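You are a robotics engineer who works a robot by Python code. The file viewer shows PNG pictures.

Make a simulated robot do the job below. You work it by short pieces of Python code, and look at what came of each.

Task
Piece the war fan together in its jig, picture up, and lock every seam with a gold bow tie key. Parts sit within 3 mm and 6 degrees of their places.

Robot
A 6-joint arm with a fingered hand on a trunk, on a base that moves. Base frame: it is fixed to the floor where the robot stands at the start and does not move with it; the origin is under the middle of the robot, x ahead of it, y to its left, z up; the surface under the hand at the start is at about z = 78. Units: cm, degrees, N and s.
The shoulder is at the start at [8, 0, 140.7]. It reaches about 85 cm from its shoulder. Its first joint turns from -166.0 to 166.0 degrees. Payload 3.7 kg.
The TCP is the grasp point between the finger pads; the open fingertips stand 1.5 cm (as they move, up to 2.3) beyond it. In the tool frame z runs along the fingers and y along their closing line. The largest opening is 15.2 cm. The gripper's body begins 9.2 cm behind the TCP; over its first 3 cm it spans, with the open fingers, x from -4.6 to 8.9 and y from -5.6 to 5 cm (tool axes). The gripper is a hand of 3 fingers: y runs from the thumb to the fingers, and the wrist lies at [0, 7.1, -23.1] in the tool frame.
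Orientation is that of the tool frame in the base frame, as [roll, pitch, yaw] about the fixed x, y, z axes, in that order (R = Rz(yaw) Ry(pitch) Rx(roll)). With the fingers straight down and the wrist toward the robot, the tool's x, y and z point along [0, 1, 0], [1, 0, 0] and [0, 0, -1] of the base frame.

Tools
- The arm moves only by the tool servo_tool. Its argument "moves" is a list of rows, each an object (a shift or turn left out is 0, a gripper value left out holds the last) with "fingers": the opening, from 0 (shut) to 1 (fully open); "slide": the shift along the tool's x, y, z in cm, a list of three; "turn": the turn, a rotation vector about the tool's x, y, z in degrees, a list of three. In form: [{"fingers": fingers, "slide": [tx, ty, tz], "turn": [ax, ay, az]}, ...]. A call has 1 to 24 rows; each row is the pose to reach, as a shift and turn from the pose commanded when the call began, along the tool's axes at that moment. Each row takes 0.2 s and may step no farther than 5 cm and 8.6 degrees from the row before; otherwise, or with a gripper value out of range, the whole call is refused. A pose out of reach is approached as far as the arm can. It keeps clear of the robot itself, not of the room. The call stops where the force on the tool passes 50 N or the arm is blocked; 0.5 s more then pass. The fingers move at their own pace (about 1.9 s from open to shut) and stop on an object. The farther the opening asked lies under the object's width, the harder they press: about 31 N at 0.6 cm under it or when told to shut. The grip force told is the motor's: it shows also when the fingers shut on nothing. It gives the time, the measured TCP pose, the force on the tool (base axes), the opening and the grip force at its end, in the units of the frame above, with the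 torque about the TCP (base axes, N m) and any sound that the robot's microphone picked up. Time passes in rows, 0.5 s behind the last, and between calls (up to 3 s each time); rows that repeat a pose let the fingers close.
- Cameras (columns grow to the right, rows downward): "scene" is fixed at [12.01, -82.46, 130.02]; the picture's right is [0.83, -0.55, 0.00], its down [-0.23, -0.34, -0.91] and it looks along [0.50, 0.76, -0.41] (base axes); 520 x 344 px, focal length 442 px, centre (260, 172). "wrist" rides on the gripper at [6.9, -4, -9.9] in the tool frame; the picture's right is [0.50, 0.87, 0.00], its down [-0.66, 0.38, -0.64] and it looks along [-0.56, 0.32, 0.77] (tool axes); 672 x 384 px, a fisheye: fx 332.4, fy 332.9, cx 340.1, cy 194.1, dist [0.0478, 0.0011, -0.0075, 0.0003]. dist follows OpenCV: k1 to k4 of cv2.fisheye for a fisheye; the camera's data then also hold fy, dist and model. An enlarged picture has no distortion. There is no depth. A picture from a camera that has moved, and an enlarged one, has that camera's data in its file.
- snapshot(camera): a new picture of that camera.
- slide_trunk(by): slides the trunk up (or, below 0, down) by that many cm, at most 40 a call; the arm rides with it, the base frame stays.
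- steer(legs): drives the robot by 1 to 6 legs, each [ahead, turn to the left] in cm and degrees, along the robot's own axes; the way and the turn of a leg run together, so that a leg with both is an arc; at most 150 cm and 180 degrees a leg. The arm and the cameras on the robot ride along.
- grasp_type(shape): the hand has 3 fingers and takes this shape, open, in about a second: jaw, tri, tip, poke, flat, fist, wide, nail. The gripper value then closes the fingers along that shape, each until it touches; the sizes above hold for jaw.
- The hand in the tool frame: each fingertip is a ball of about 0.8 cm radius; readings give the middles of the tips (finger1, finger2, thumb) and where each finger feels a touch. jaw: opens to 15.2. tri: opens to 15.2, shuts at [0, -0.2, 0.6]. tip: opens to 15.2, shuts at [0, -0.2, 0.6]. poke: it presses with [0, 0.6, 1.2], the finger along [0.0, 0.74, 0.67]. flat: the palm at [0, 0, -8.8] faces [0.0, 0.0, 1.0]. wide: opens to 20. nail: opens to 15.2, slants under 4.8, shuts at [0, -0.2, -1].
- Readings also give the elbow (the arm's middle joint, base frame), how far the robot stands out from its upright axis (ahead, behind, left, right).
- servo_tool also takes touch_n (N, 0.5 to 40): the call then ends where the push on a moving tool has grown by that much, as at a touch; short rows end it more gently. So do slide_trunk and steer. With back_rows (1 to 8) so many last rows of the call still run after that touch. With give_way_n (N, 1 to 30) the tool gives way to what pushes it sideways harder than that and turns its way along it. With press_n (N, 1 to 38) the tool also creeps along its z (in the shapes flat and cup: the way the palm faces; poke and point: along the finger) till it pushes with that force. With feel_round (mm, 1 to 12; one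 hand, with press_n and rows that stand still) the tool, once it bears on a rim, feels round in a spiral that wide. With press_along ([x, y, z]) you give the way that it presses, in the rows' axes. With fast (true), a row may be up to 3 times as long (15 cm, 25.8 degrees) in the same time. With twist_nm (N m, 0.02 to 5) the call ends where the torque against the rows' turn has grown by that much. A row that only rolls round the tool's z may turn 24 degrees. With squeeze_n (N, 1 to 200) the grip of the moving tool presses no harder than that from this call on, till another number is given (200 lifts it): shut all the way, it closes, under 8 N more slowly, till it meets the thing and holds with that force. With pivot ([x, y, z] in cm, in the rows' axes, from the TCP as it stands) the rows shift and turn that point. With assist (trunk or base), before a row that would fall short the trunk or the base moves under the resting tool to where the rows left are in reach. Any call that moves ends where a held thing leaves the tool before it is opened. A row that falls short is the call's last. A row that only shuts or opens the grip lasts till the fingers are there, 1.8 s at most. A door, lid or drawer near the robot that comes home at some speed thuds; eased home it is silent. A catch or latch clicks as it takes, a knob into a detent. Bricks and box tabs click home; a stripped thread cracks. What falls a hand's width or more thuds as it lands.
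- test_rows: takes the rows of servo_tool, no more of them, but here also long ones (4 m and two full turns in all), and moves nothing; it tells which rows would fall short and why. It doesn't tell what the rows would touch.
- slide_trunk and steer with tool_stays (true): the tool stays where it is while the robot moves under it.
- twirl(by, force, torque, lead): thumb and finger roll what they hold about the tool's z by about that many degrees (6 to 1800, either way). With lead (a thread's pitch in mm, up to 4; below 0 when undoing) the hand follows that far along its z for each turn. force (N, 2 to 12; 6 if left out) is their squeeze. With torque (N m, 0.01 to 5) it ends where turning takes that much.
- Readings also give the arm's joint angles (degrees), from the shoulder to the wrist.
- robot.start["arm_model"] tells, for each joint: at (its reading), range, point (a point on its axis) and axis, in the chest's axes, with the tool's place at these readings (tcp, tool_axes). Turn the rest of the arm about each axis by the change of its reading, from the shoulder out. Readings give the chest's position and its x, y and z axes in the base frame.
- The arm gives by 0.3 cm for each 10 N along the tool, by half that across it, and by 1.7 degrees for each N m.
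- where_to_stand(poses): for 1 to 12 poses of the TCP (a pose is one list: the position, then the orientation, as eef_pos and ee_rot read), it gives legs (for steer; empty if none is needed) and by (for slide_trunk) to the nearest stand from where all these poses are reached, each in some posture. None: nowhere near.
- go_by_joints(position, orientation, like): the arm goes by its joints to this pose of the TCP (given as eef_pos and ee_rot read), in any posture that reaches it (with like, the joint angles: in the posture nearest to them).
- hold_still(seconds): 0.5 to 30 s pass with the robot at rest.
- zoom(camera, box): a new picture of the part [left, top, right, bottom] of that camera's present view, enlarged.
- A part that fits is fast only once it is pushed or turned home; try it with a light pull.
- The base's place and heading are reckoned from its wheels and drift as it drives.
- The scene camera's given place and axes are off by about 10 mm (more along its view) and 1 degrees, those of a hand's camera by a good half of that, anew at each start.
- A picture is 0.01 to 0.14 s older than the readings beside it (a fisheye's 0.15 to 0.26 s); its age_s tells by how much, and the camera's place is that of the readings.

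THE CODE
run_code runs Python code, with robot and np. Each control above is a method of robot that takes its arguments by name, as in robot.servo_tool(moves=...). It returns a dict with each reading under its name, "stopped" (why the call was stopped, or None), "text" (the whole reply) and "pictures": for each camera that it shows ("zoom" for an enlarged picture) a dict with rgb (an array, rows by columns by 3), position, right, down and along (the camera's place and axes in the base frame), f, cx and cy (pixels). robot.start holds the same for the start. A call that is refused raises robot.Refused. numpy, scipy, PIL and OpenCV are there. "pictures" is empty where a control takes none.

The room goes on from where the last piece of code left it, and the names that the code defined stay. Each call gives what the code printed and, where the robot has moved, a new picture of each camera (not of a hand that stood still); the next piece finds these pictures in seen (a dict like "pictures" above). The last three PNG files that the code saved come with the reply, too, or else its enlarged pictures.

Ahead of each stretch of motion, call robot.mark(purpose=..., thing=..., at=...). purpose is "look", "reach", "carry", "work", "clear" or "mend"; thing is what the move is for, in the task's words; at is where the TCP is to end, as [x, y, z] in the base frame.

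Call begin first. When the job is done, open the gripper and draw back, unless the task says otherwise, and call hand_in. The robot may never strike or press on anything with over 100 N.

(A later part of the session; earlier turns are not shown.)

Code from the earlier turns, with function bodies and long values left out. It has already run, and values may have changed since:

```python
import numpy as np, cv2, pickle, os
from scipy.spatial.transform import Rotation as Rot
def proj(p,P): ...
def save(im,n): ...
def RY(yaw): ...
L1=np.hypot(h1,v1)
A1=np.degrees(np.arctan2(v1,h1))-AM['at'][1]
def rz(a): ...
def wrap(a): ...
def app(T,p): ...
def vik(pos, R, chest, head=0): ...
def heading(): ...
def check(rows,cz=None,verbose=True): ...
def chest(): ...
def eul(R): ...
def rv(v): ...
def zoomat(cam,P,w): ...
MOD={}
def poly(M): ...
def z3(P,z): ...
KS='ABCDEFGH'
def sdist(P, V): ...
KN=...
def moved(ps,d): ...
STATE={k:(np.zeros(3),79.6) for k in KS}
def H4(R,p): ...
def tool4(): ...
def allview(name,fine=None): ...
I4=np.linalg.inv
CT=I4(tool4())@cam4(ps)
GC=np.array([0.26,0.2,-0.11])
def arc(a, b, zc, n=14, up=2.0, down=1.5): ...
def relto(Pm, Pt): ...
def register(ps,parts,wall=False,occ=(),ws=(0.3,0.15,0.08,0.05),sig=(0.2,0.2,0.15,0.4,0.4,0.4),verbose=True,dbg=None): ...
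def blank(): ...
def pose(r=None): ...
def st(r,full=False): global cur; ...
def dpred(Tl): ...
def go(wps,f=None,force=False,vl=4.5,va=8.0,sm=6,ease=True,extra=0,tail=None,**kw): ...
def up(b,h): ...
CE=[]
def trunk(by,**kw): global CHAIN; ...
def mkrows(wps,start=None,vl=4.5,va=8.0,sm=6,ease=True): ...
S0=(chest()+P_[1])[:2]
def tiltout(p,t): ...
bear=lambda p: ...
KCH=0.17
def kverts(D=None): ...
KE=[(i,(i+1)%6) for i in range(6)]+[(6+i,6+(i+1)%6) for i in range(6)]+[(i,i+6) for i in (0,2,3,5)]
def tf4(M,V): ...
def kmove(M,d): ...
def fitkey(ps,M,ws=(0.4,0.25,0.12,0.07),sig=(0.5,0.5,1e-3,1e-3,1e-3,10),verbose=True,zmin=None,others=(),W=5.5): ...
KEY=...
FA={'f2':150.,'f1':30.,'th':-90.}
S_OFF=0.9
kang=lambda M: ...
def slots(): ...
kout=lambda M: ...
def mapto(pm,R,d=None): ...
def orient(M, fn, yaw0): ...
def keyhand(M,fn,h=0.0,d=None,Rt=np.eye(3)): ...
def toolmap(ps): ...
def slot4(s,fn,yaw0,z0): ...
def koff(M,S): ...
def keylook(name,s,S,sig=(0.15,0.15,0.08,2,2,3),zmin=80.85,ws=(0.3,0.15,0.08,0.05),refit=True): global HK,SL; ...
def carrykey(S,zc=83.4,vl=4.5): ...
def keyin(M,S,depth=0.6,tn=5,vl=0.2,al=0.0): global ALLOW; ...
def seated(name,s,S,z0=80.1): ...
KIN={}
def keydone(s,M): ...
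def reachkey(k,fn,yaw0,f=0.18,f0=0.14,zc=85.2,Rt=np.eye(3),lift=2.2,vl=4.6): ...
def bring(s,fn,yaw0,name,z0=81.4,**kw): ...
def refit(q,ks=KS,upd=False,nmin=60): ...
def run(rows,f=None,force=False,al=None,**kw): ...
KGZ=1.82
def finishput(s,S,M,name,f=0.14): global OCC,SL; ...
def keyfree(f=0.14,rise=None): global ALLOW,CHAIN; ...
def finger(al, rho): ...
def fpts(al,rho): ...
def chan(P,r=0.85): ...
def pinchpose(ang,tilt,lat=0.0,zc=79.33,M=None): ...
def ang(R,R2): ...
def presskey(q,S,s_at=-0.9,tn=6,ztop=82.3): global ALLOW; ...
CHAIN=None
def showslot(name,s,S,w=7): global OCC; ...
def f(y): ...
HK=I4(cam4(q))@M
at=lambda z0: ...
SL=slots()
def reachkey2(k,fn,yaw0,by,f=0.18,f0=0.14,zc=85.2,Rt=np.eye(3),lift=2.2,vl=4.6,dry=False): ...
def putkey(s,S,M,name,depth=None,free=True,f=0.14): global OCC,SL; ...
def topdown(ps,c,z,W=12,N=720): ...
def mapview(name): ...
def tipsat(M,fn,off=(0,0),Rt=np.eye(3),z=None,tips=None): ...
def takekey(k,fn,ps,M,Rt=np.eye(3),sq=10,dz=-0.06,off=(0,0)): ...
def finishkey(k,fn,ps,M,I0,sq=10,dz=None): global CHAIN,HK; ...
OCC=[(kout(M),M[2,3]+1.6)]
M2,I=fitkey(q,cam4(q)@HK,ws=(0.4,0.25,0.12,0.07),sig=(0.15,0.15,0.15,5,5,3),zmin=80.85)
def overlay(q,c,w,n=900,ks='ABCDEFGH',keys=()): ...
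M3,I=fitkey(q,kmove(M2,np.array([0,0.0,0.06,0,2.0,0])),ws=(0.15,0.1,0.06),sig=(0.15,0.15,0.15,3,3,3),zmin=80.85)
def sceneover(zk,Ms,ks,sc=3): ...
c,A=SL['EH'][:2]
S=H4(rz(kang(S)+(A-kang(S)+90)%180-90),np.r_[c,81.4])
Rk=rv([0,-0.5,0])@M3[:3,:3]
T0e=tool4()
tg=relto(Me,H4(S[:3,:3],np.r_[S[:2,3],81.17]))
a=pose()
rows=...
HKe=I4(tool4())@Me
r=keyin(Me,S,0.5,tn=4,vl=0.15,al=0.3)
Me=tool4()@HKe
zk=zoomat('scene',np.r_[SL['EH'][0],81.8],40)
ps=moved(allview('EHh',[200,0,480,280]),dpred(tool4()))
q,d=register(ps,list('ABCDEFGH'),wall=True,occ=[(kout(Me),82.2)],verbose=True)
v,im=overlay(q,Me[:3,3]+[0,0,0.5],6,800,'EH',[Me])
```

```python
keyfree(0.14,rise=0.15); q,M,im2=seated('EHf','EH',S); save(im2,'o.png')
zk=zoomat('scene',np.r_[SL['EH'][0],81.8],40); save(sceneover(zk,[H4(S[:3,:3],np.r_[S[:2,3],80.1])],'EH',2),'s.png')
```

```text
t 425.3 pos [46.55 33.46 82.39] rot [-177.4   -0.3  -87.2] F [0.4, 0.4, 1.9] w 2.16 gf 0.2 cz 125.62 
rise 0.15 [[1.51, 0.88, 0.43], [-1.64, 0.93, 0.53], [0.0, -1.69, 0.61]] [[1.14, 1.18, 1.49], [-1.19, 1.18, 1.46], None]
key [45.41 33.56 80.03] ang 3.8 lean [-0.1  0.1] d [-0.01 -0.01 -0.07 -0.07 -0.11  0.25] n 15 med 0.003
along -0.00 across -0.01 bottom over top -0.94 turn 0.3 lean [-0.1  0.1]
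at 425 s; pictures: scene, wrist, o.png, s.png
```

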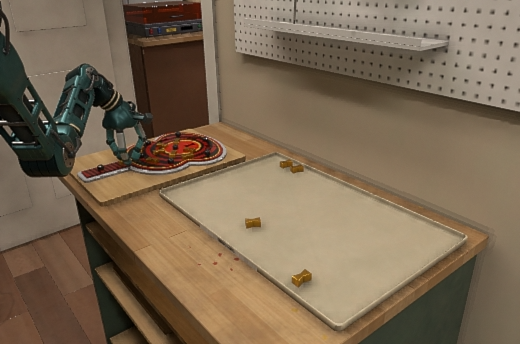

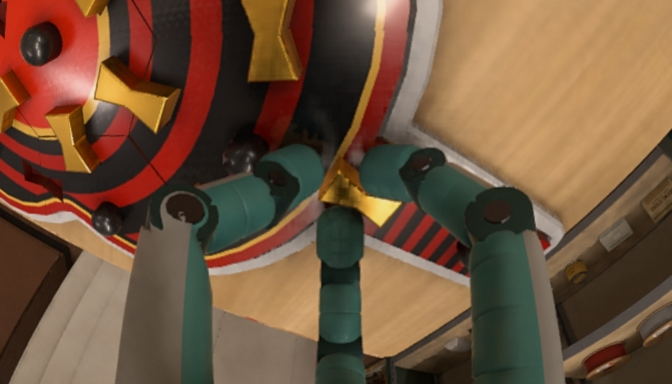

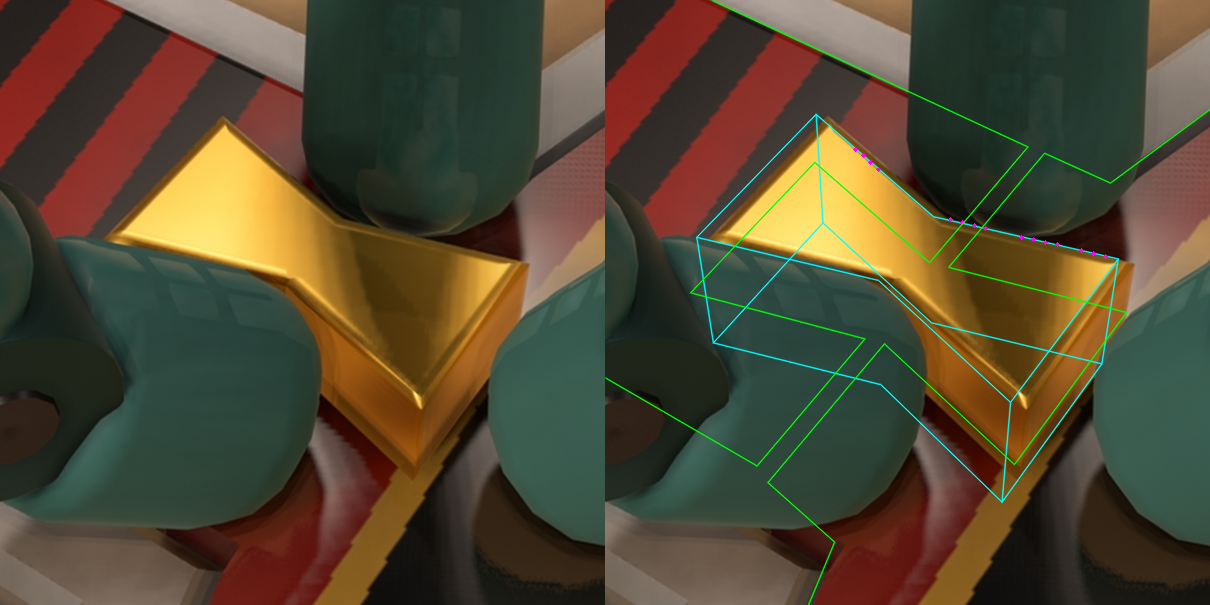

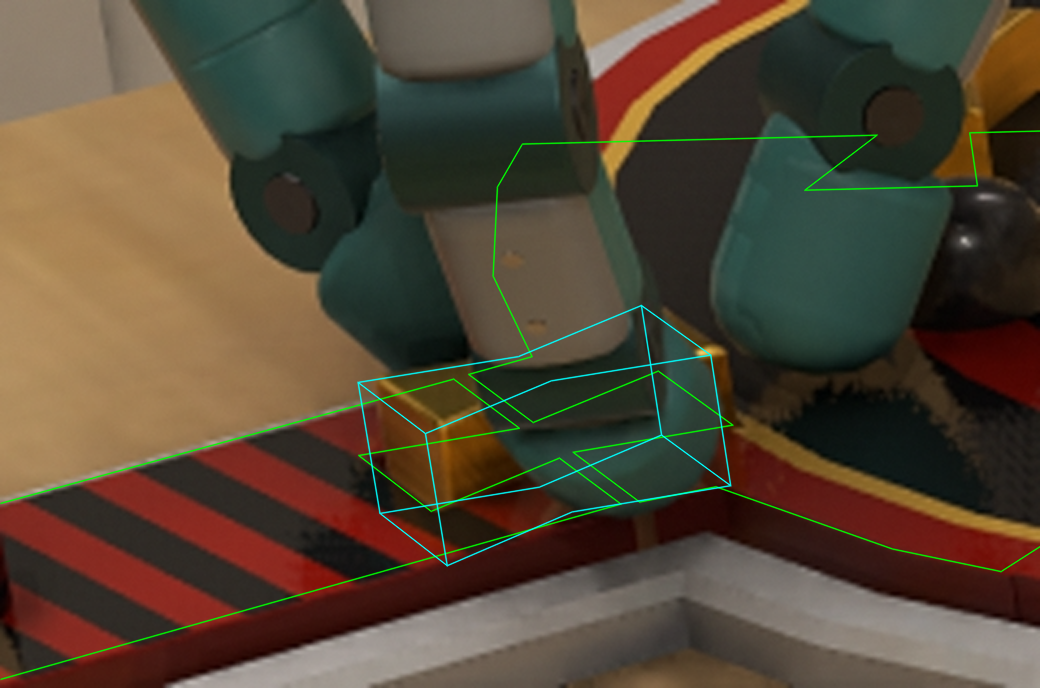

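```python
M=H4(M[:3,:3],np.r_[M[:2,3]+[0.1,0],80.1]); keydone('EH',M)
ps,M,I=reachkey(7,'f1',-176,f=0.18,f0=0.14); save(I['im'],'o.png'); print(tf4(I4(M),toolmap(ps)[:3,3]).round(2))
zk=zoomat('scene',np.r_[SL['EH'][0],81.8],40); save(sceneover(zk,[KIN['EH'],KIN['AE']],'EH',2),'s.png')
```

```text
rows 19 margin 7.2 Dmax 46.4 elbow z 95 jump 5 q_end [   7.   25.    0.   95.  -41. -106. -117.]
t 429.6 pos [ 56.75 -11.76  82.75] rot [ 179.8   -0.2 -176.2] F [0.5, -0.5, 0.5] w 2.83 gf 0.1 cz 125.62 
  err [-0.28  0.11  0.07] [ 0.2  0.2 -0.3] | chain [-0.1   0.15  0.06] [ 0.2  0.  -0.1] [6.7, 24.4, 0.0, 95.1, -41.0, -106.2, -117.2]
[[1.89, 1.11, 0.61], [-1.89, 1.1, 0.65], [0.02, -2.16, 0.56]] None
key [ 57.32 -12.27  78.52] ang 153.8 lean [-0. -0.] d [-0.16  0.06 -0.05  0.   -0.   -0.3 ] n 70 med 0.005
[1.03 0.01 4.14]
at 430 s; pictures: scene, wrist, o.png, s.png
```

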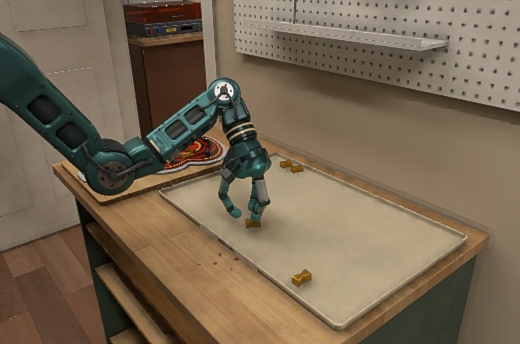

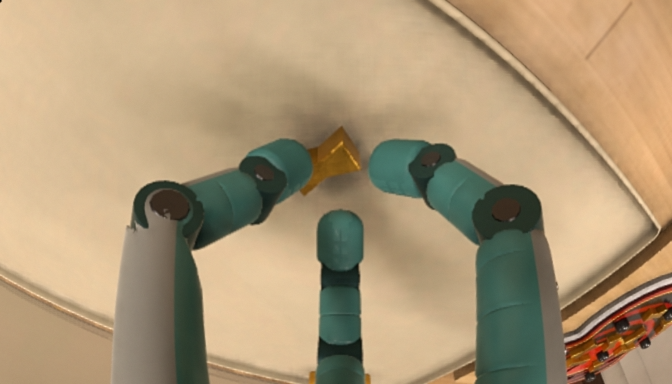

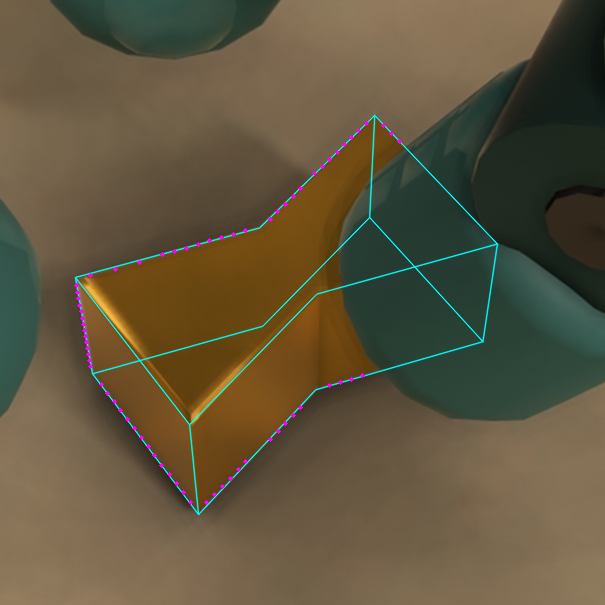

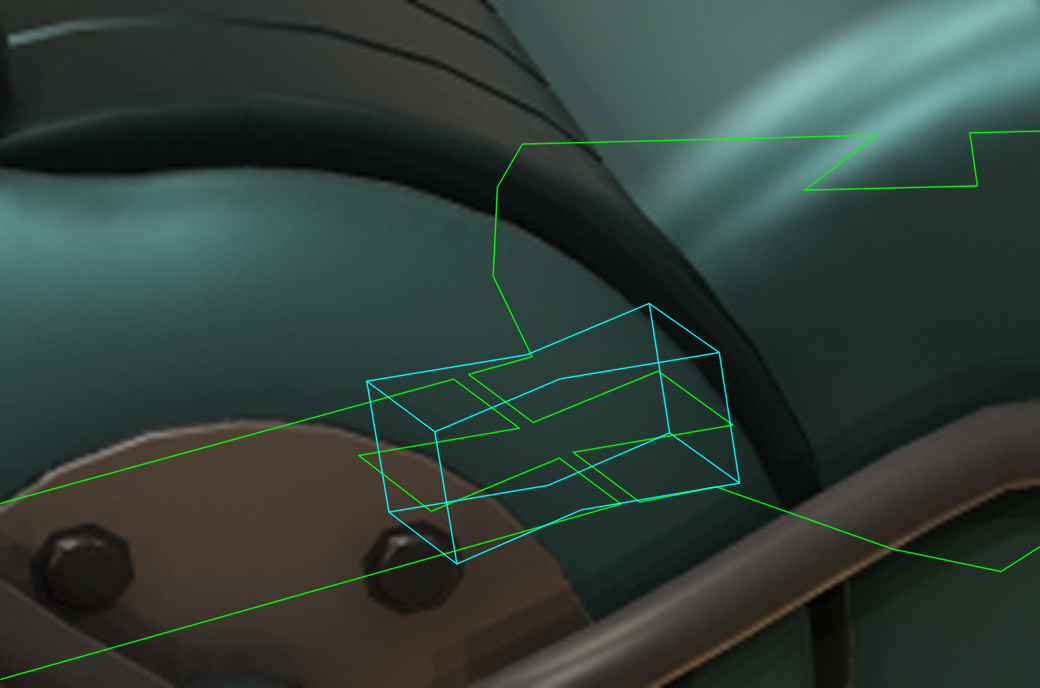

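```python
M,im=takekey(7,'f1',ps,M,dz=-0.03); save(im,'o.png')
```

```text
rows 6 margin 9.4 Dmax 47.4 elbow z 96 jump 1 q_end [   7.   23.    0.   92.  -40. -103. -114.]
t 430.9 pos [ 57.1  -11.8   80.27] rot [-1.800e+02  1.000e-01 -1.761e+02] F [-0.2, -0.1, -0.6] w 2.83 gf 0.1 cz 125.62 
  err [ 0.23  0.01 -0.13] [-0.  -0.2  0.1] | chain [ 0.16  0.12 -0.09] [ 0.1 -0.2 -0. ] [6.6, 23.3, 0.0, 91.2, -40.3, -102.1, -113.6]
[[1.89, 1.11, 0.61], [-1.89, 1.1, 0.65], [0.02, -2.16, 0.56]] None
key [ 57.39 -12.19  78.48] ang 153.9 lean [-0. -0.] d [ 0.06  0.08 -0.04  0.    0.    0.15] n 82 med 0.006
hand in key [ 0.71 -0.01  1.69]
t 432.8 pos [ 56.98 -11.86  80.26] rot [-179.9    0.2 -176.2] F [0.12, -0.09, -0.21] w 1.27 gf 9.8 cz 125.62 
[[1.02, 0.65, 0.48], [-1.03, 0.6, 0.68], [0.0, -1.36, 0.49]] [[0.6, 0.31, 0.53], [-0.59, 0.17, 0.59], [-0.08, -0.81, 0.46]]
key [ 57.61 -12.34  78.5 ] ang 153.3 lean [-0.3  0.1] d [ 0.22 -0.14  0.03 -0.1  -0.26 -0.6 ] n 27 med 0.005
hand in key [1.05 0.08 1.66] contacts at [np.float64(1.13), np.float64(1.07), np.float64(1.2)]
at 433 s; pictures: scene, wrist, o.png
```

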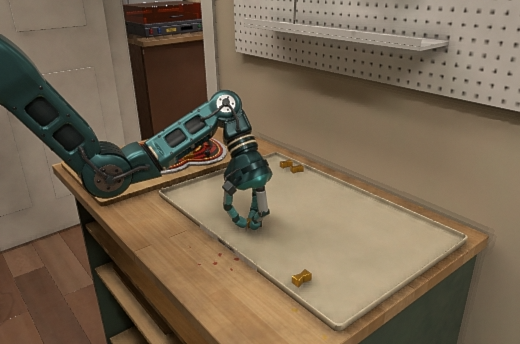

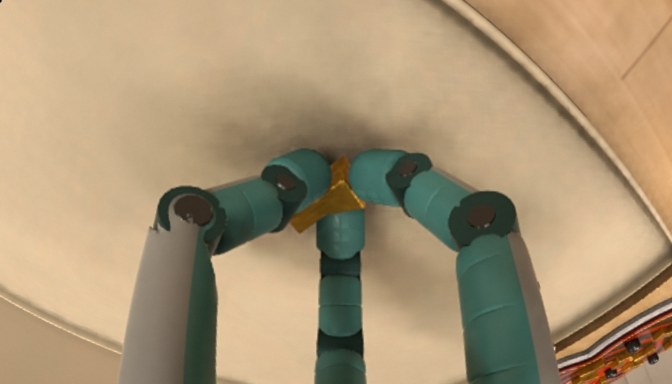

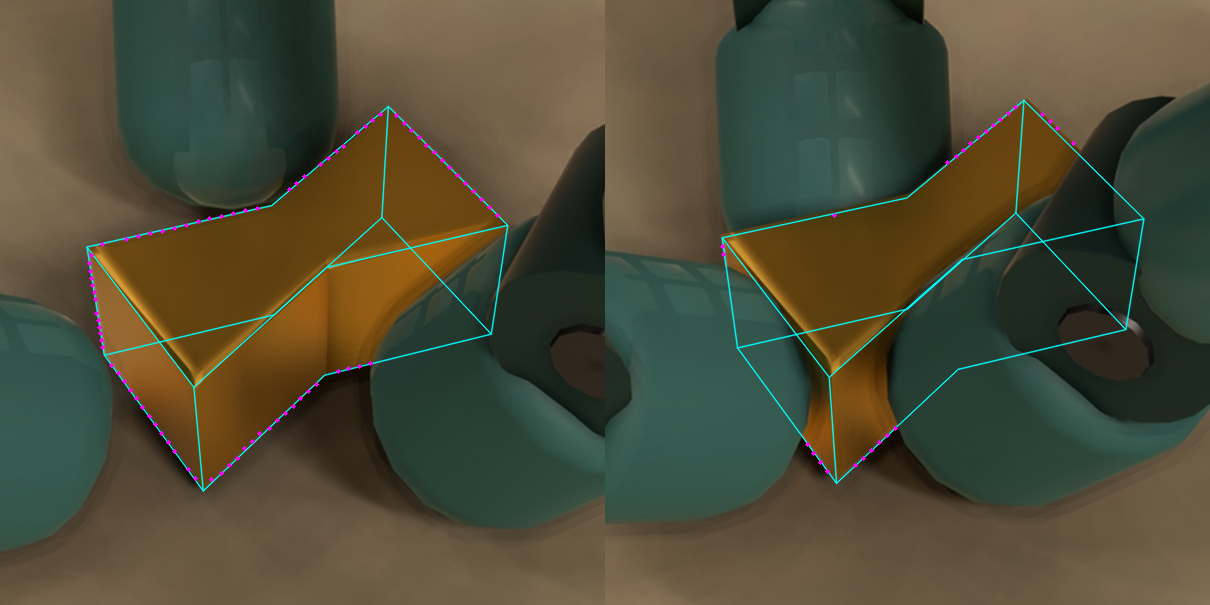

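```python
S,M,im=bring('CD','f1',-88,'CDd',vl=3.8)
zk=zoomat('scene',np.r_[SL['CD'][0],81.8],36); save(sceneover(zk,[M],'CD',2),'s.png'); save(im,'o.png')
```

```text
rows 19 margin 8.4 Dmax 58.7 elbow z 96 jump 5 q_end [ -31.   52.    0.   44.  -21.  -61. -147.]
t 437.1 pos [69.49 28.87 83.38] rot [-1.80e+02 -1.00e-01 -8.77e+01] F [-0.1, 0.4, 0.9] w 1.29 gf 10.5 cz 125.62 
  err [ 0.15 -0.    0.19] [ 0.  -0.  -0.1] | chain [0.19 0.02 0.12] [ 0.1 -0.1 -0.1] [-30.9, 52.1, 0.0, 43.4, -20.7, -60.8, -146.9]
[[1.03, 0.69, 0.5], [-1.15, 0.55, 0.54], [0.0, -1.36, 0.49]] [[0.47, 0.31, 0.49], [-0.68, 0.19, 0.49], [-0.09, -0.9, 0.49]]
key [70.01 29.79 81.55] ang -117.8 lean [ 0.  -0.2] d [ 0.02  0.02 -0.    0.12  0.03  0.26] n 24 med 0.001
reg [ 0.07 -0.05 -0.04  0.04 -0.01  0.08] along -0.08 across 0.21 bottom over top 0.58 turn 0.3 lean [0.2 0.1] | hand in key [1.08 0.07 1.66]
at 437 s; pictures: scene, wrist, s.png, o.png
```

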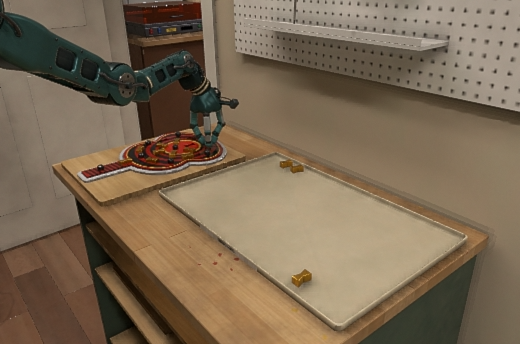

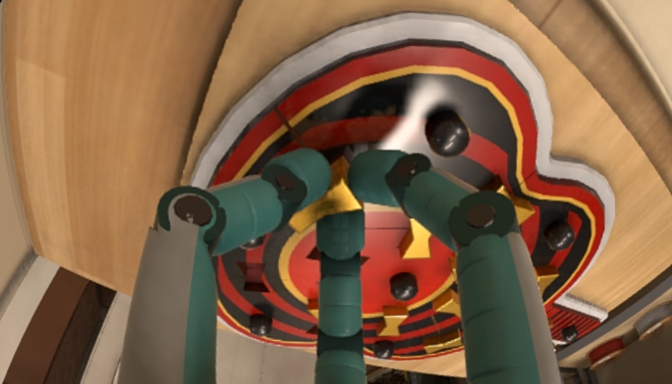

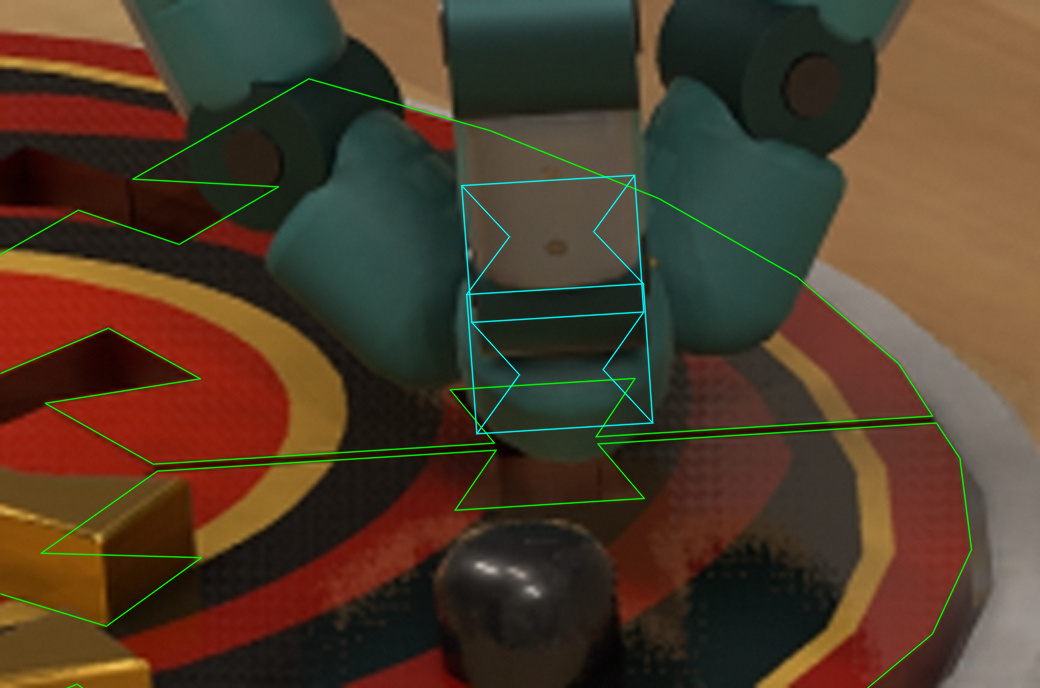

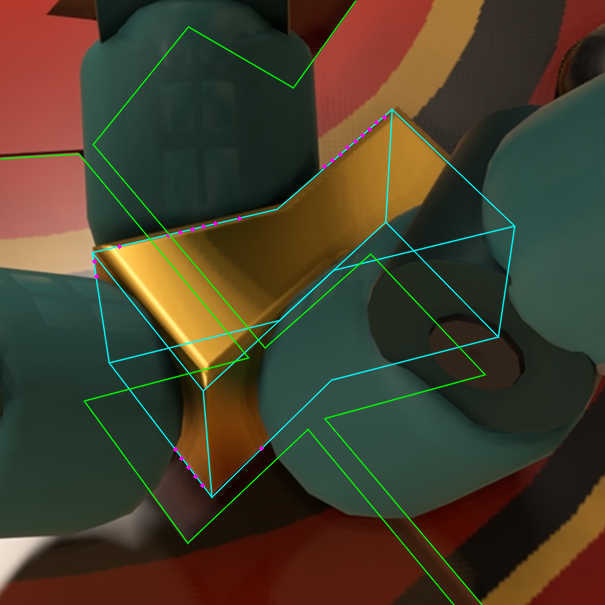

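```python
E=[(pose(c)[0]-ch[0],pose(c)[0],ch[0],c['time'],np.linalg.norm(c['wrist_force'])) for c,ch in CE]
X=[];Y=[]
for a,b in zip(E,E[1:]):
    d=b[2]-a[2]
    if np.linalg.norm(d[:2])<0.6 and -3<d[2]<-0.3 and np.linalg.norm(a[0])>1e-6 and np.linalg.norm(b[0])>1e-6 and b[3]-a[3]<4 and b[4]<2.2:
        X.append(a[0]);Y.append(b[0])
X=np.array(X);Y=np.array(Y); print(len(X))
for i in range(3): 
    k=np.polyfit(X[:,i],Y[:,i],1); print(k.round(2),np.std(Y[:,i]-np.polyval(k,X[:,i])).round(3),X[:,i].std().round(3),Y[:,i].std().round(3))
print(pose()[0]-CHAIN[0])
```

```text
18
[0.62 0.03] 0.096 0.149 0.133
[0.63 0.01] 0.096 0.108 0.118
[0.48 0.08] 0.096 0.166 0.124
[0.18747458 0.01774324 0.11606163]
at 437 s; pictures: none, as the robot has not moved
```

```python
def putkey(s,S,M,name,depth=None,free=True,f=0.14,need=0.32,tol=0.1):
    global SL,OCC
    hz=tf4(I4(HK),(I4(CT)@np.r_[GC,1])[:3])[2]; depth=depth or min(0.6,hz-1.28)
    robot.mark(purpose='work',thing='gold bow tie key',at=(pose()[0]-[0,0,M[2,3]-80.97+depth]).round(1).tolist())
    if np.linalg.norm((M-S)[:2,3])>0.3:
        go([relto(M,H4(S[:3,:3],np.r_[S[:2,3],81.2]))],vl=0.25,extra=1,al=0.4); q,M,im=keylook(name+'d2',s,S)
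    r=keyin(M,S,depth,tn=4,al=0.4); q,M,im=keylook(name+'e',s,S)
    OCC=[(kout(M),82.0)]; refit(q,s)
    D=I4(S)@M; ok=(M[2,3]-KCH-80.8<-need) and abs(D[0,3])<tol and abs(D[1,3])<tol and np.linalg.norm(D[:2,2])<0.06
    if not (ok and free): print('NOT RELEASED'); return M,im
    keyfree(f); q,M,im2=seated(name+'f',s,S); OCC=[(kout(M),81.7)]; refit(q,upd=True); SL=slots()
    if M[2,3]<80.2: keydone(s,M); print('SEATED',list(KIN))
    return M,np.hstack([im,im2])
M,im=putkey('CD',S,M,'CD',free=False); save(im,'o.png')
zk=zoomat('scene',np.r_[SL['CD'][0],81.8],36); save(sceneover(zk,[M],'CD',2),'s.png')
```

```text
rows 7 margin 7.6 Dmax 58.9 elbow z 107 jump 0 q_end [ -31.   52.    0.   42.  -22.  -59. -146.]
t 439.0 pos [69.22 28.94 82.37] rot [-1.80e+02 -1.00e-01 -8.76e+01] F [-1.2, 0.1, 0.9] w 1.3 gf 10.3 cz 125.62 
  err [-0.05  0.04 -0.05] [ 0.1 -0.   0.3] | chain [0.06 0.05 0.02] [ 0.2 -0.1  0.3] [-31.1, 51.7, 0.0, 42.0, -21.2, -59.2, -146.0]
[[1.11, 0.5, 0.47], [-1.15, 0.55, 0.54], [0.0, -1.36, 0.49]] [[0.53, 0.34, 0.5], [-0.64, 0.18, 0.65], [-0.1, -0.81, 0.53]] None
key [69.76 29.9  80.59] ang -117.6 lean [-0.4 -1.2] d [-0.    0.01  0.03  0.97 -0.32  0.29] n 21 med 0.004
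reg [ 0.05 -0.05 -0.02  0.14 -0.06 -0.02] along -0.06 across -0.06 bottom over top -0.38 turn 0.5 lean [1.3 0.3] | hand in key [1.08 0.07 1.65]
C [ 0.   -0.01  0.06] 88 | D [-0.01 -0.    0.06] 143 | 
NOT RELEASED
at 439 s; pictures: scene, wrist, o.png, s.png
```

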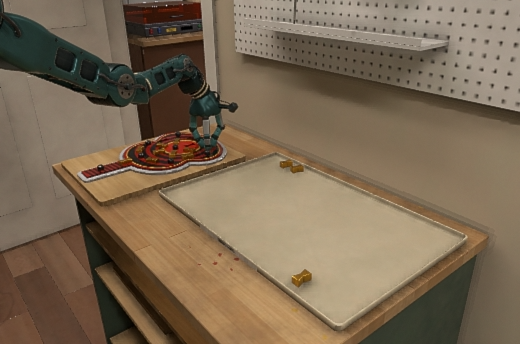

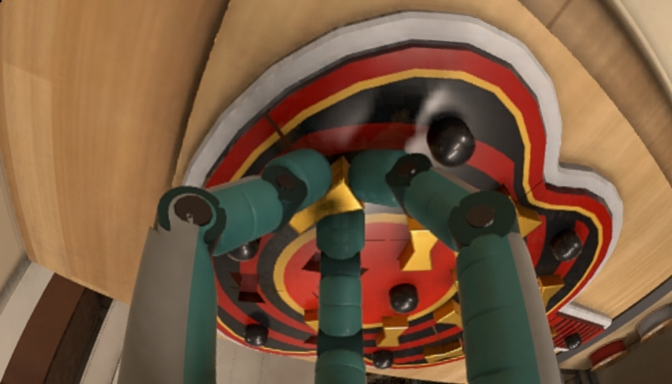

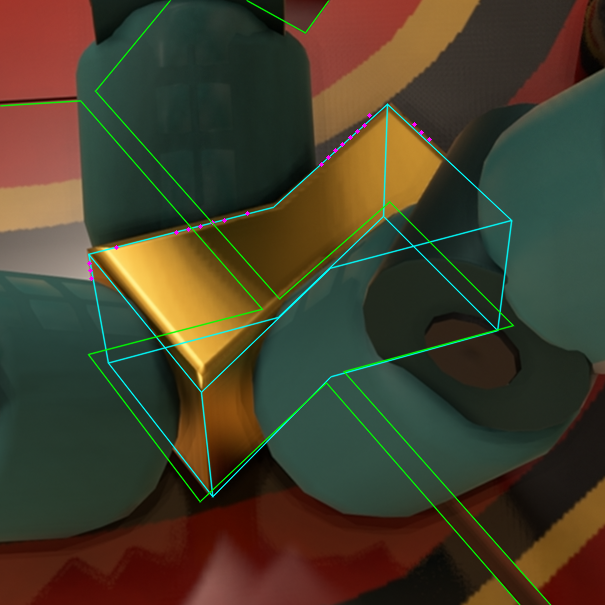

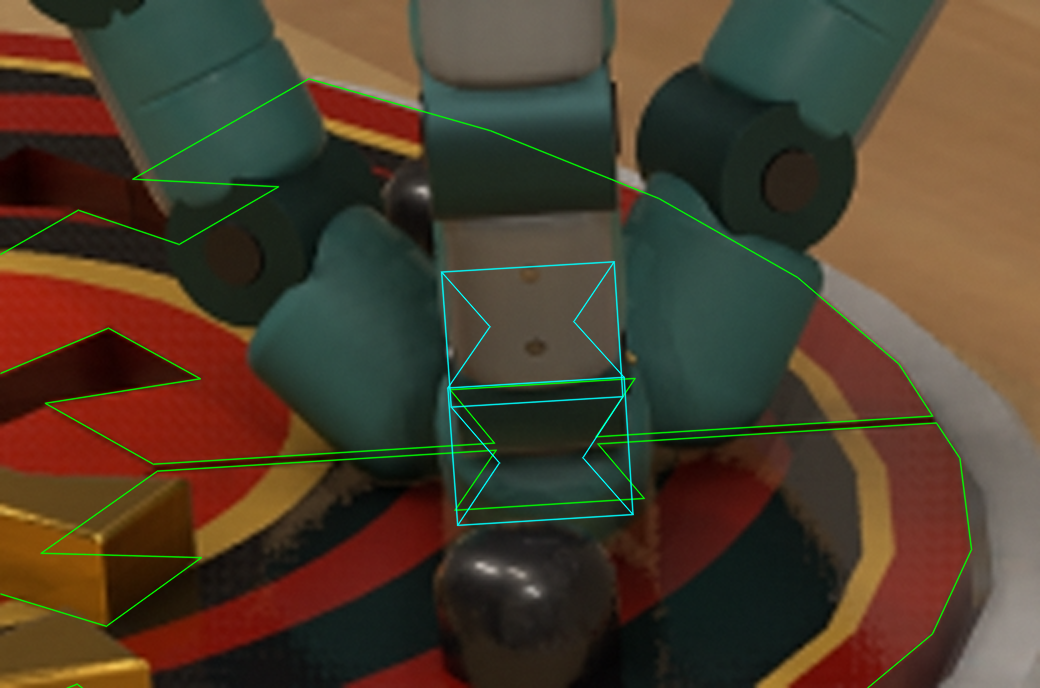

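```python
keyfree(0.145,rise=0.28); q,M,im2=seated('CDf','CD',S); save(im2,'o.png'); OCC=[(kout(M),81.7)]; refit(q)
if M[2,3]<80.2: keydone('CD',M); print(list(KIN))
```

```text
t 440.7 pos [69.09 29.1  82.57] rot [180.   -0.  -87.6] F [-0.8, -0.6, -0.5] w 2.19 gf 0.0 cz 125.62 
rise 0.28 [[1.47, 0.89, 0.61], [-1.62, 0.81, 0.66], [0.0, -1.8, 0.64]] None
key [69.75 29.79 80.06] ang -116.9 lean [-0.3  0.1] d [-0.04 -0.02 -0.04 -0.1  -0.28  1.15] n 25 med 0.003
along 0.03 across -0.02 bottom over top -0.91 turn 1.1 lean [ 0.1 -0.3]
A [-0.01 -0.01  0.02] 74 | B [-0.01 -0.01  0.15] 26 | C [ 0.   -0.    0.05] 88 | D [-0.01 -0.01  0.09] 131 | E [0.01 0.   0.02] 11 | F [-0.01 -0.    0.  ] 25 | G [-0.03  0.    0.23] 78 | H [ 0.   -0.01  0.01] 20 | 
['AE', 'EF', 'BF', 'BE', 'BA', 'BD', 'DA', 'BG', 'EH', 'CD']
at 441 s; pictures: scene, wrist, o.png
```

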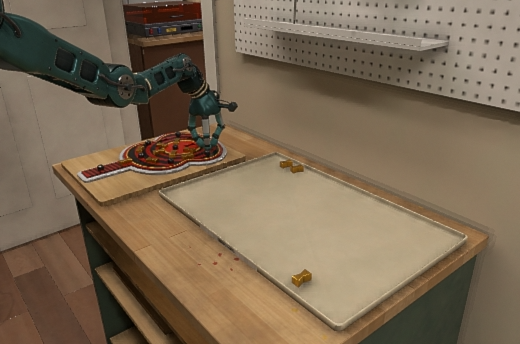

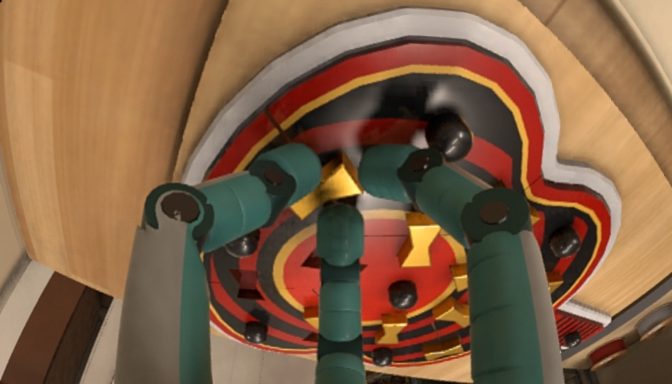

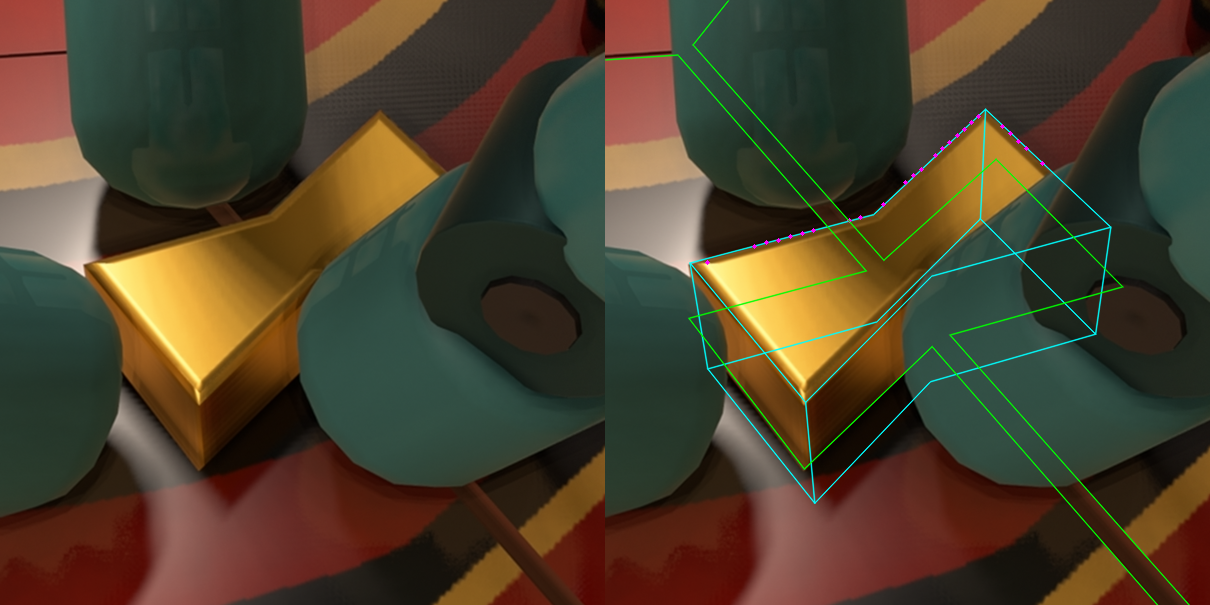

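```python
def marg(p,R,cz):
    ch=np.array(cur['chest position'],float); ch[2]=cz; q_,m,D=vik(np.array([p]),np.array([R]),ch,heading()); return m[0],cz+L1*np.sin(np.radians(q_[0,1]+A1)),D[0],q_[0]
def handat(Mk,fn,t,h=0):
    c=tf4(Mk,np.array([S_OFF,0,KGZ]))+[0,0,h]; R=tiltout(c,t)@RY(kang(Mk)+FA[fn]); return mapto(c,R),R
def scan(Mk,fn,hs,czs=(104,107,110,113,116,119),ts=(0,2,4,6,8,10)):
    print(fn,'yaw %.0f'%wrap(kang(Mk)+FA[fn]),'r %.1f'%np.linalg.norm(handat(Mk,fn,0)[0][:2]-S0),'phi %.0f'%wrap(kang(Mk)+FA[fn]+90-bear(Mk[:3,3])))
    for cz in czs:
        print('  ',cz,[ '%.0f/%.1f'%(min(marg(*handat(Mk,fn,t,h),cz)[0] for h in hs),max(marg(*handat(Mk,fn,t,h),cz)[2] for h in hs)) for t in ts],'ez %.0f'%marg(*handat(Mk,fn,ts[-1],0),cz)[1])
scan(slot4('CG','f2',-91,80.5),'f2',(0,2))
scan(slot4('CG','f1',-31,80.5),'f1',(0,2))
for k in (1,2): scan(orient(KEY[k],'th',-96),'th',(0,2))
scan(slot4('FG','th',-88,80.5),'th',(0,2)); scan(slot4('BC','th',-88,80.5),'th',(0,2))
```

```text
f2 yaw -91 r 67.6 phi -37
   104 ['-8/62.1', '-4/61.3', '-0/60.5', '4/59.7', '8/58.9', '11/58.1'] ez 95
   107 ['-8/62.0', '-4/61.2', '-0/60.4', '4/59.7', '8/58.9', '11/58.2'] ez 97
   110 ['-9/62.1', '-5/61.4', '-1/60.6', '3/59.8', '7/59.1', '10/58.4'] ez 98
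   113 ['-10/62.4', '-6/61.7', '-2/60.9', '1/60.2', '5/59.5', '8/58.7'] ez 100
   116 ['-12/62.9', '-8/62.1', '-5/61.4', '-1/60.7', '2/60.0', '6/59.3'] ez 103
   119 ['-15/63.4', '-11/62.7', '-8/62.0', '-4/61.3', '-1/60.6', '2/59.9'] ez 106
f1 yaw -31 r 67.3 phi 23
   104 ['-2/60.8', '2/60.0', '6/59.2', '10/58.4', '14/57.6', '17/56.9'] ez 93
   107 ['-2/60.7', '2/60.0', '6/59.2', '10/58.4', '14/57.7', '18/56.9'] ez 95
   110 ['-2/60.9', '2/60.1', '5/59.4', '9/58.6', '13/57.9', '16/57.2'] ez 96
   113 ['-4/61.2', '-0/60.4', '4/59.7', '7/59.0', '11/58.2', '14/57.5'] ez 98
   116 ['-6/61.6', '-2/60.9', '1/60.2', '5/59.5', '8/58.8', '12/58.1'] ez 101
   119 ['-9/62.2', '-5/61.5', '-2/60.8', '2/60.1', '5/59.4', '8/58.8'] ez 103
th yaw -96 r 69.2 phi -13
   104 ['-9/62.2', '-5/61.4', '-1/60.6', '3/59.8', '6/59.1', '6/58.3'] ez 95
   107 ['-9/62.3', '-5/61.5', '-1/60.7', '2/60.0', '6/59.2', '7/58.5'] ez 96
   110 ['-10/62.5', '-7/61.7', '-3/61.0', '1/60.3', '4/59.5', '8/58.8'] ez 98
   113 ['-12/62.9', '-9/62.1', '-5/61.4', '-1/60.7', '2/60.0', '6/59.3'] ez 100
   116 ['-15/63.4', '-11/62.7', '-8/62.0', '-4/61.3', '-1/60.6', '2/59.9'] ez 103
   119 ['-18/64.1', '-15/63.4', '-11/62.7', '-8/62.0', '-5/61.3', '-1/60.7'] ez 109
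th yaw -104 r 69.1 phi -17
   104 ['-9/62.3', '-5/61.5', '-1/60.7', '3/59.9', '6/59.1', '10/58.4'] ez 95
   107 ['-10/62.3', '-6/61.5', '-2/60.8', '2/60.0', '6/59.3', '9/58.6'] ez 96
   110 ['-11/62.6', '-7/61.8', '-3/61.0', '1/60.3', '4/59.6', '8/58.9'] ez 98
   113 ['-13/62.9', '-9/62.2', '-5/61.5', '-2/60.7', '2/60.0', '5/59.4'] ez 101
   116 ['-15/63.5', '-12/62.7', '-8/62.0', '-5/61.3', '-1/60.6', '2/60.0'] ez 104
   119 ['-19/64.1', '-15/63.4', '-11/62.7', '-8/62.0', '-5/61.4', '-2/60.8'] ez 109
th yaw -87 r 64.4 phi -40
   104 ['7/59.0', '11/58.2', '15/57.4', '19/56.6', '23/55.9', '27/55.1'] ez 91
   107 ['7/59.0', '11/58.2', '15/57.4', '19/56.6', '23/55.9', '27/55.1'] ez 93
   110 ['7/59.1', '10/58.3', '14/57.6', '18/56.8', '22/56.1', '25/55.3'] ez 94
   113 ['5/59.4', '9/58.6', '13/57.9', '16/57.2', '20/56.4', '23/55.7'] ez 96
   116 ['3/59.9', '7/59.1', '10/58.4', '14/57.7', '17/57.0', '21/56.3'] ez 98
   119 ['-0/60.5', '3/59.7', '7/59.0', '10/58.3', '14/57.6', '17/57.0'] ez 100
th yaw -88 r 62.7 phi -32
   104 ['19/56.7', '20/55.9', '20/55.1', '20/54.3', '20/53.5', '20/52.7'] ez 89
   107 ['19/56.6', '21/55.8', '21/55.0', '21/54.2', '21/53.5', '21/52.8'] ez 90
   110 ['18/56.7', '22/56.0', '22/55.2', '22/54.5', '22/53.7', '22/53.0'] ez 92
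   113 ['17/57.1', '21/56.3', '23/55.6', '24/54.8', '24/54.1', '24/53.4'] ez 94
   116 ['14/57.5', '18/56.8', '22/56.1', '25/55.4', '25/54.7', '26/54.0'] ez 96
   119 ['11/58.2', '15/57.4', '18/56.7', '22/56.0', '25/55.4', '28/54.7'] ez 98
at 441 s; pictures: none, as the robot has not moved
```

```python
S=slot4('CG','f2',-91,80.55); cS=tf4(S,np.array([S_OFF,0,KGZ])); Rrel=S[:3,:3].T@tiltout(cS,6)@RY(kang(S)+150)
KEY[12]=orient(KEY[12],'f2',153); Rt12=KEY[12][:3,:3]@Rrel@RY(kang(KEY[12])+150).T; print(Rot.from_matrix(Rt12).as_rotvec(degrees=True))
for cz in (110,112,114,116,118,120,125.6):
    m_,ez_,D_,q_=marg(*keyhand(KEY[12],'f2',0,Rt=Rt12),cz); el=S0+L1*np.cos(np.radians(q_[1]+A1))*np.array([np.cos(np.radians(-q_[0])),np.sin(np.radians(-q_[0]))]); print(cz,round(m_,1),round(ez_,1),q_.round(0),el.round(0))
T14=np.array([[1.61,0.95,0.62],[-1.6,0.92,0.62],[0.02,-1.98,0.64]]); T=cS+T14@(S[:3,:3]@Rrel).T; print(T.round(2))
for k in KS: print(k,(np.linalg.norm(T[:,:2]-app(STATE[k][0],KN[k]),axis=1)).round(1),end=' ')
print(); print({s:(sdist(T[:,:2],kout(Mk))-0.8).round(1).min() for s,Mk in KIN.items()})
zk=zoomat('scene',KEY[12][:3,3],60); save(sceneover(zk,[KEY[12]],'',2),'s.png')
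```

```text
[-5.88344424e+00 -1.17689585e+00 -9.82050807e-15]
110 2.2 88.8 [  30.   46.    0.   84.  -49. -113. -119.] [ 38. -13.]
112 4.1 90.0 [  30.   44.    0.   83.  -49. -111. -117.] [ 38. -13.]
114 6.2 91.2 [  30.   43.    0.   81.  -48. -109. -114.] [ 37. -13.]
116 8.3 92.5 [  30.   41.    0.   80.  -47. -107. -112.] [ 36. -12.]
118 10.6 94.0 [  30.   40.    0.   78.  -46. -104. -109.] [ 36. -12.]
120 13.0 95.5 [  30.   39.    0.   75.  -46. -102. -107.] [ 36. -12.]
125.6 20.4 100.2 [ 30.  36.   0.  67. -45. -95. -99.] [ 35. -11.]
[[68.19 38.64 81.57]
 [68.28 41.84 81.78]
 [71.14 40.15 81.9 ]]
A [18.1 20.6 21.3] B [ 8.2 10.3 11.5] C [5.2 7.8 5.5] D [13.9 17.1 16. ] E [18.2 19.3 21.4] F [12.7 12.2 15.2] G [5.9 2.9 6. ] H [30.1 30.9 33.3] 
{'AE': np.float64(16.9), 'EF': np.float64(13.7), 'BF': np.float64(7.1), 'BE': np.float64(10.4), 'BA': np.float64(10.2), 'BD': np.float64(7.3), 'DA': np.float64(12.1), 'BG': np.float64(2.2), 'EH': np.float64(20.7), 'CD': np.float64(6.4)}
at 441 s; pictures: s.png
```

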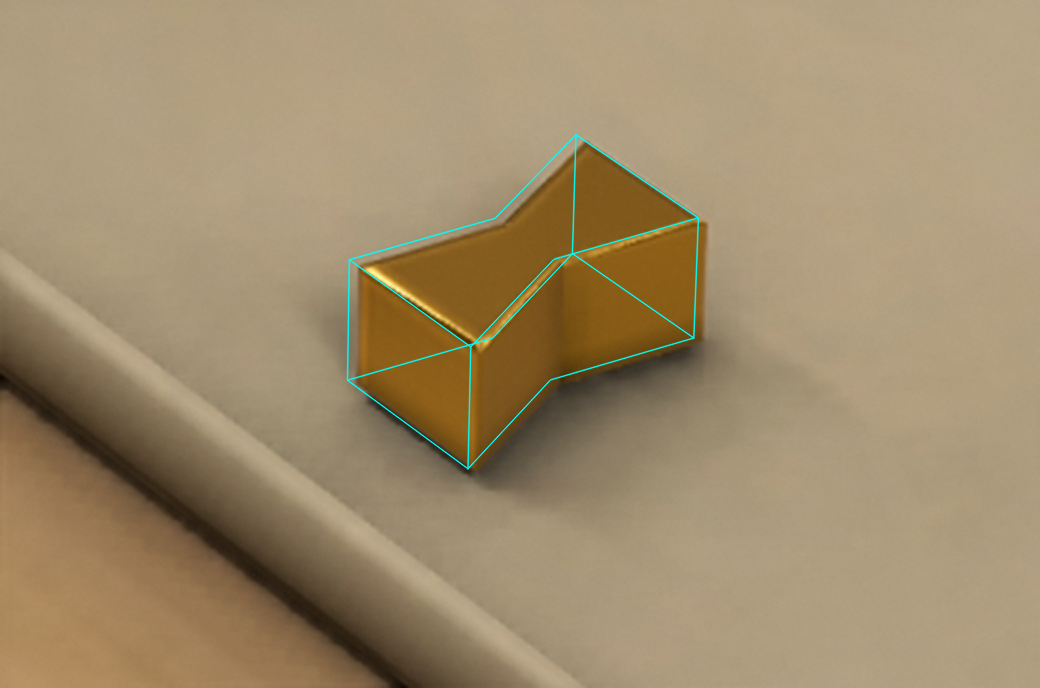

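```python
TILT=6.5; CZ=112.2
Rrel=S[:3,:3].T@tiltout(cS,TILT)@RY(kang(S)+150); Rt12=KEY[12][:3,:3]@Rrel@RY(kang(KEY[12])+150).T
print([round(marg(*handat(S,'f2',TILT,h),CZ)[0],1) for h in (0,1,3,5)], marg(*keyhand(KEY[12],'f2',0,Rt=Rt12),CZ)[:2])
def reachkey2(k,fn,yaw0,by,f=0.18,f0=0.14,Rt=np.eye(3),lift=2.2,vl=4.6,dry=False,h=2.2):
    KEY[k]=orient(KEY[k],fn,yaw0); hv=keyhand(KEY[k],fn,h,Rt=Rt); a=pose(); hv2=up(hv,-by)
    rows=mkrows([up(a,lift)],vl=1.1,ease=False); n0=len(rows); w=arc(rows[-1],hv2,85.5,up=0.3,down=0)
    s_=np.r_[0,np.cumsum(np.linalg.norm(np.diff([p[:2] for p,_ in w],axis=0),axis=1))]; z0=w[0][0][2]
    w=[(np.r_[p[:2],z0+(hv2[0][2]-z0)*np.sin(np.pi/2*u/s_[-1])],R) for (p,R),u in zip(w,s_)]
    rows+=mkrows(w,start=rows[-1],vl=vl,va=8.2)
    if dry: check(rows); return rows
    robot.mark(purpose='reach',thing='gold bow tie key',at=(hv[0]-[0,0,h]).round(1).tolist())
    run(rows,[f0]*(n0+1)+[f]*(len(rows)-n0-1)); trunk(by); print(cur['fingertips'],cur.get('touch'))
    ps=moved(allview('k%da'%k,[200,0,480,280]),dpred(tool4()))
    M,I=fitkey(ps,KEY[k],sig=(0.5,0.5,0.12,1e-3,1e-3,10),others=[KEY[j] for j in KEY if j!=k]); return ps,M,I
by=CZ-chest()[2]; rows=reachkey2(12,'f2',153,by,Rt=Rt12,dry=True,h=2.4); print([r[0].round(0).tolist() for r in rows])
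if check(rows,verbose=False)[0]>2:
    ps,M,I=reachkey2(12,'f2',153,by,f0=0.145,Rt=Rt12,h=2.4); save(I['im'],'o.png'); print(tf4(I4(M),toolmap(ps)[:3,3]).round(2))
```

```text
[np.float64(2.7), np.float64(3.2), np.float64(4.1), np.float64(4.7)] (np.float64(4.543366260652334), np.float64(89.96936933654962))
rows 22 margin 2.3 Dmax 58.5 elbow z 104 jump 4 q_end [  29.   46.    0.   84.  -50. -113. -119.]
[[69.0, 29.0, 83.0], [69.0, 29.0, 84.0], [69.0, 29.0, 85.0], [69.0, 28.0, 85.0], [70.0, 26.0, 86.0], [71.0, 23.0, 87.0], [72.0, 19.0, 88.0], [73.0, 15.0, 89.0], [73.0, 11.0, 90.0], [73.0, 6.0, 91.0], [73.0, 2.0, 92.0], [72.0, -2.0, 93.0], [71.0, -6.0, 93.0], [70.0, -10.0, 94.0], [68.0, -14.0, 95.0], [66.0, -18.0, 95.0], [64.0, -22.0, 96.0], [62.0, -25.0, 96.0], [59.0, -29.0, 96.0], [57.0, -31.0, 96.0], [56.0, -32.0, 96.0], [55.0, -33.0, 96.0]]
rows 22 margin 2.3 Dmax 58.5 elbow z 104 jump 4 q_end [  29.   46.    0.   84.  -50. -113. -119.]
t 445.6 pos [ 55.18 -33.    96.51] rot [-174.6    4.   153.7] F [-0.5, -0.1, -0.3] w 2.64 gf 0.0 cz 125.62 
  err [ 0.11 -0.05  0.18] [-0.3  0.1 -0.1] | chain [ 0.23 -0.01  0.01] [-0.1  0.1  0.1] [29.3, 46.2, 0.0, 84.0, -50.2, -112.7, -119.1]
t 447.8 pos [ 55.23 -33.07  83.23] rot [-174.7    4.1  153.7] F [0.3, -0.1, 0.1] w 2.64 gf 0.1 cz 112.26 
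[[1.98, 1.14, 0.64], [-1.94, 1.12, 0.7], [0.02, -2.17, 0.62]] None
key [ 53.7  -33.    78.56] ang 3.7 lean [0. 0.] d [-0.    0.15 -0.01 -0.    0.    0.15] n 79 med 0.005
[ 1.04 -0.28  4.56]
at 448 s; pictures: scene, wrist, o.png
```

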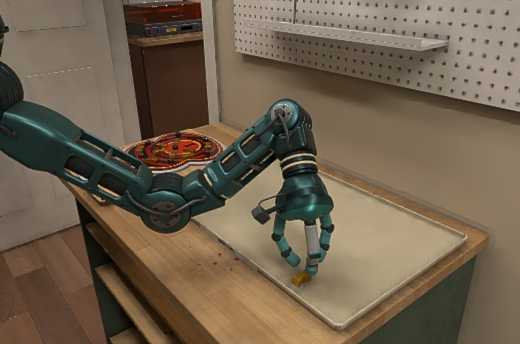

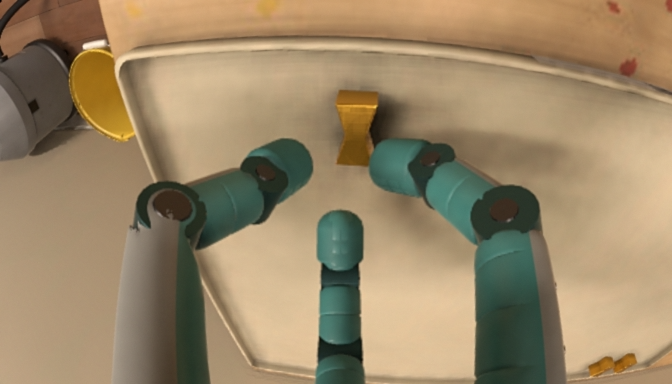

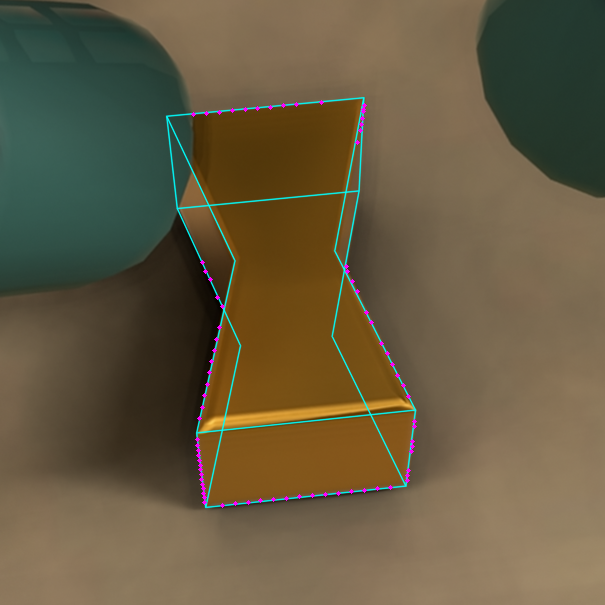

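```python
M,im=takekey(12,'f2',ps,M,Rt=Rt12,dz=-0.02,off=(0,0.07)); save(im,'o.png')
```

```text
rows 7 margin 2.4 Dmax 49.9 elbow z 90 jump 1 q_end [  29.   43.    0.   84.  -49. -111. -116.]
Traceback (most recent call last):
  File "code238", line 3, in takekey
    r=go([up(b,1.0),b],vl=0.7,sm=0,extra=1,al=0.3); print(r['fingertips'],r.get('touch')); assert r['wrist_force'][2]<3
  File "code58", line 23, in go
    return run(rows+[rows[-1]]*extra,f,force,**kw)
  File "code178", line 5, in run
    def run(rows,f=None,force=False,al=None,**kw): return _run(rows,f,force,al=(0.5 if len(rows)>9 else 0.0) if al is None else al,**kw)
                                                          ~~~~^^^^^^^^^^^^^^^^^^^^^^^^^^^^^^^^^^^^^^^^^^^^^^^^^^^^^^^^^^^^^^^^^^^^^^^^^^
  File "code67", line 10, in run
    if not force: assert m>0 and ez>90 and jump<45,'path fails'
                         ^^^^^^^^^^^^^^^^^^^^^^^^^
AssertionError: path fails
at 448 s; pictures: none, as the robot has not moved
```

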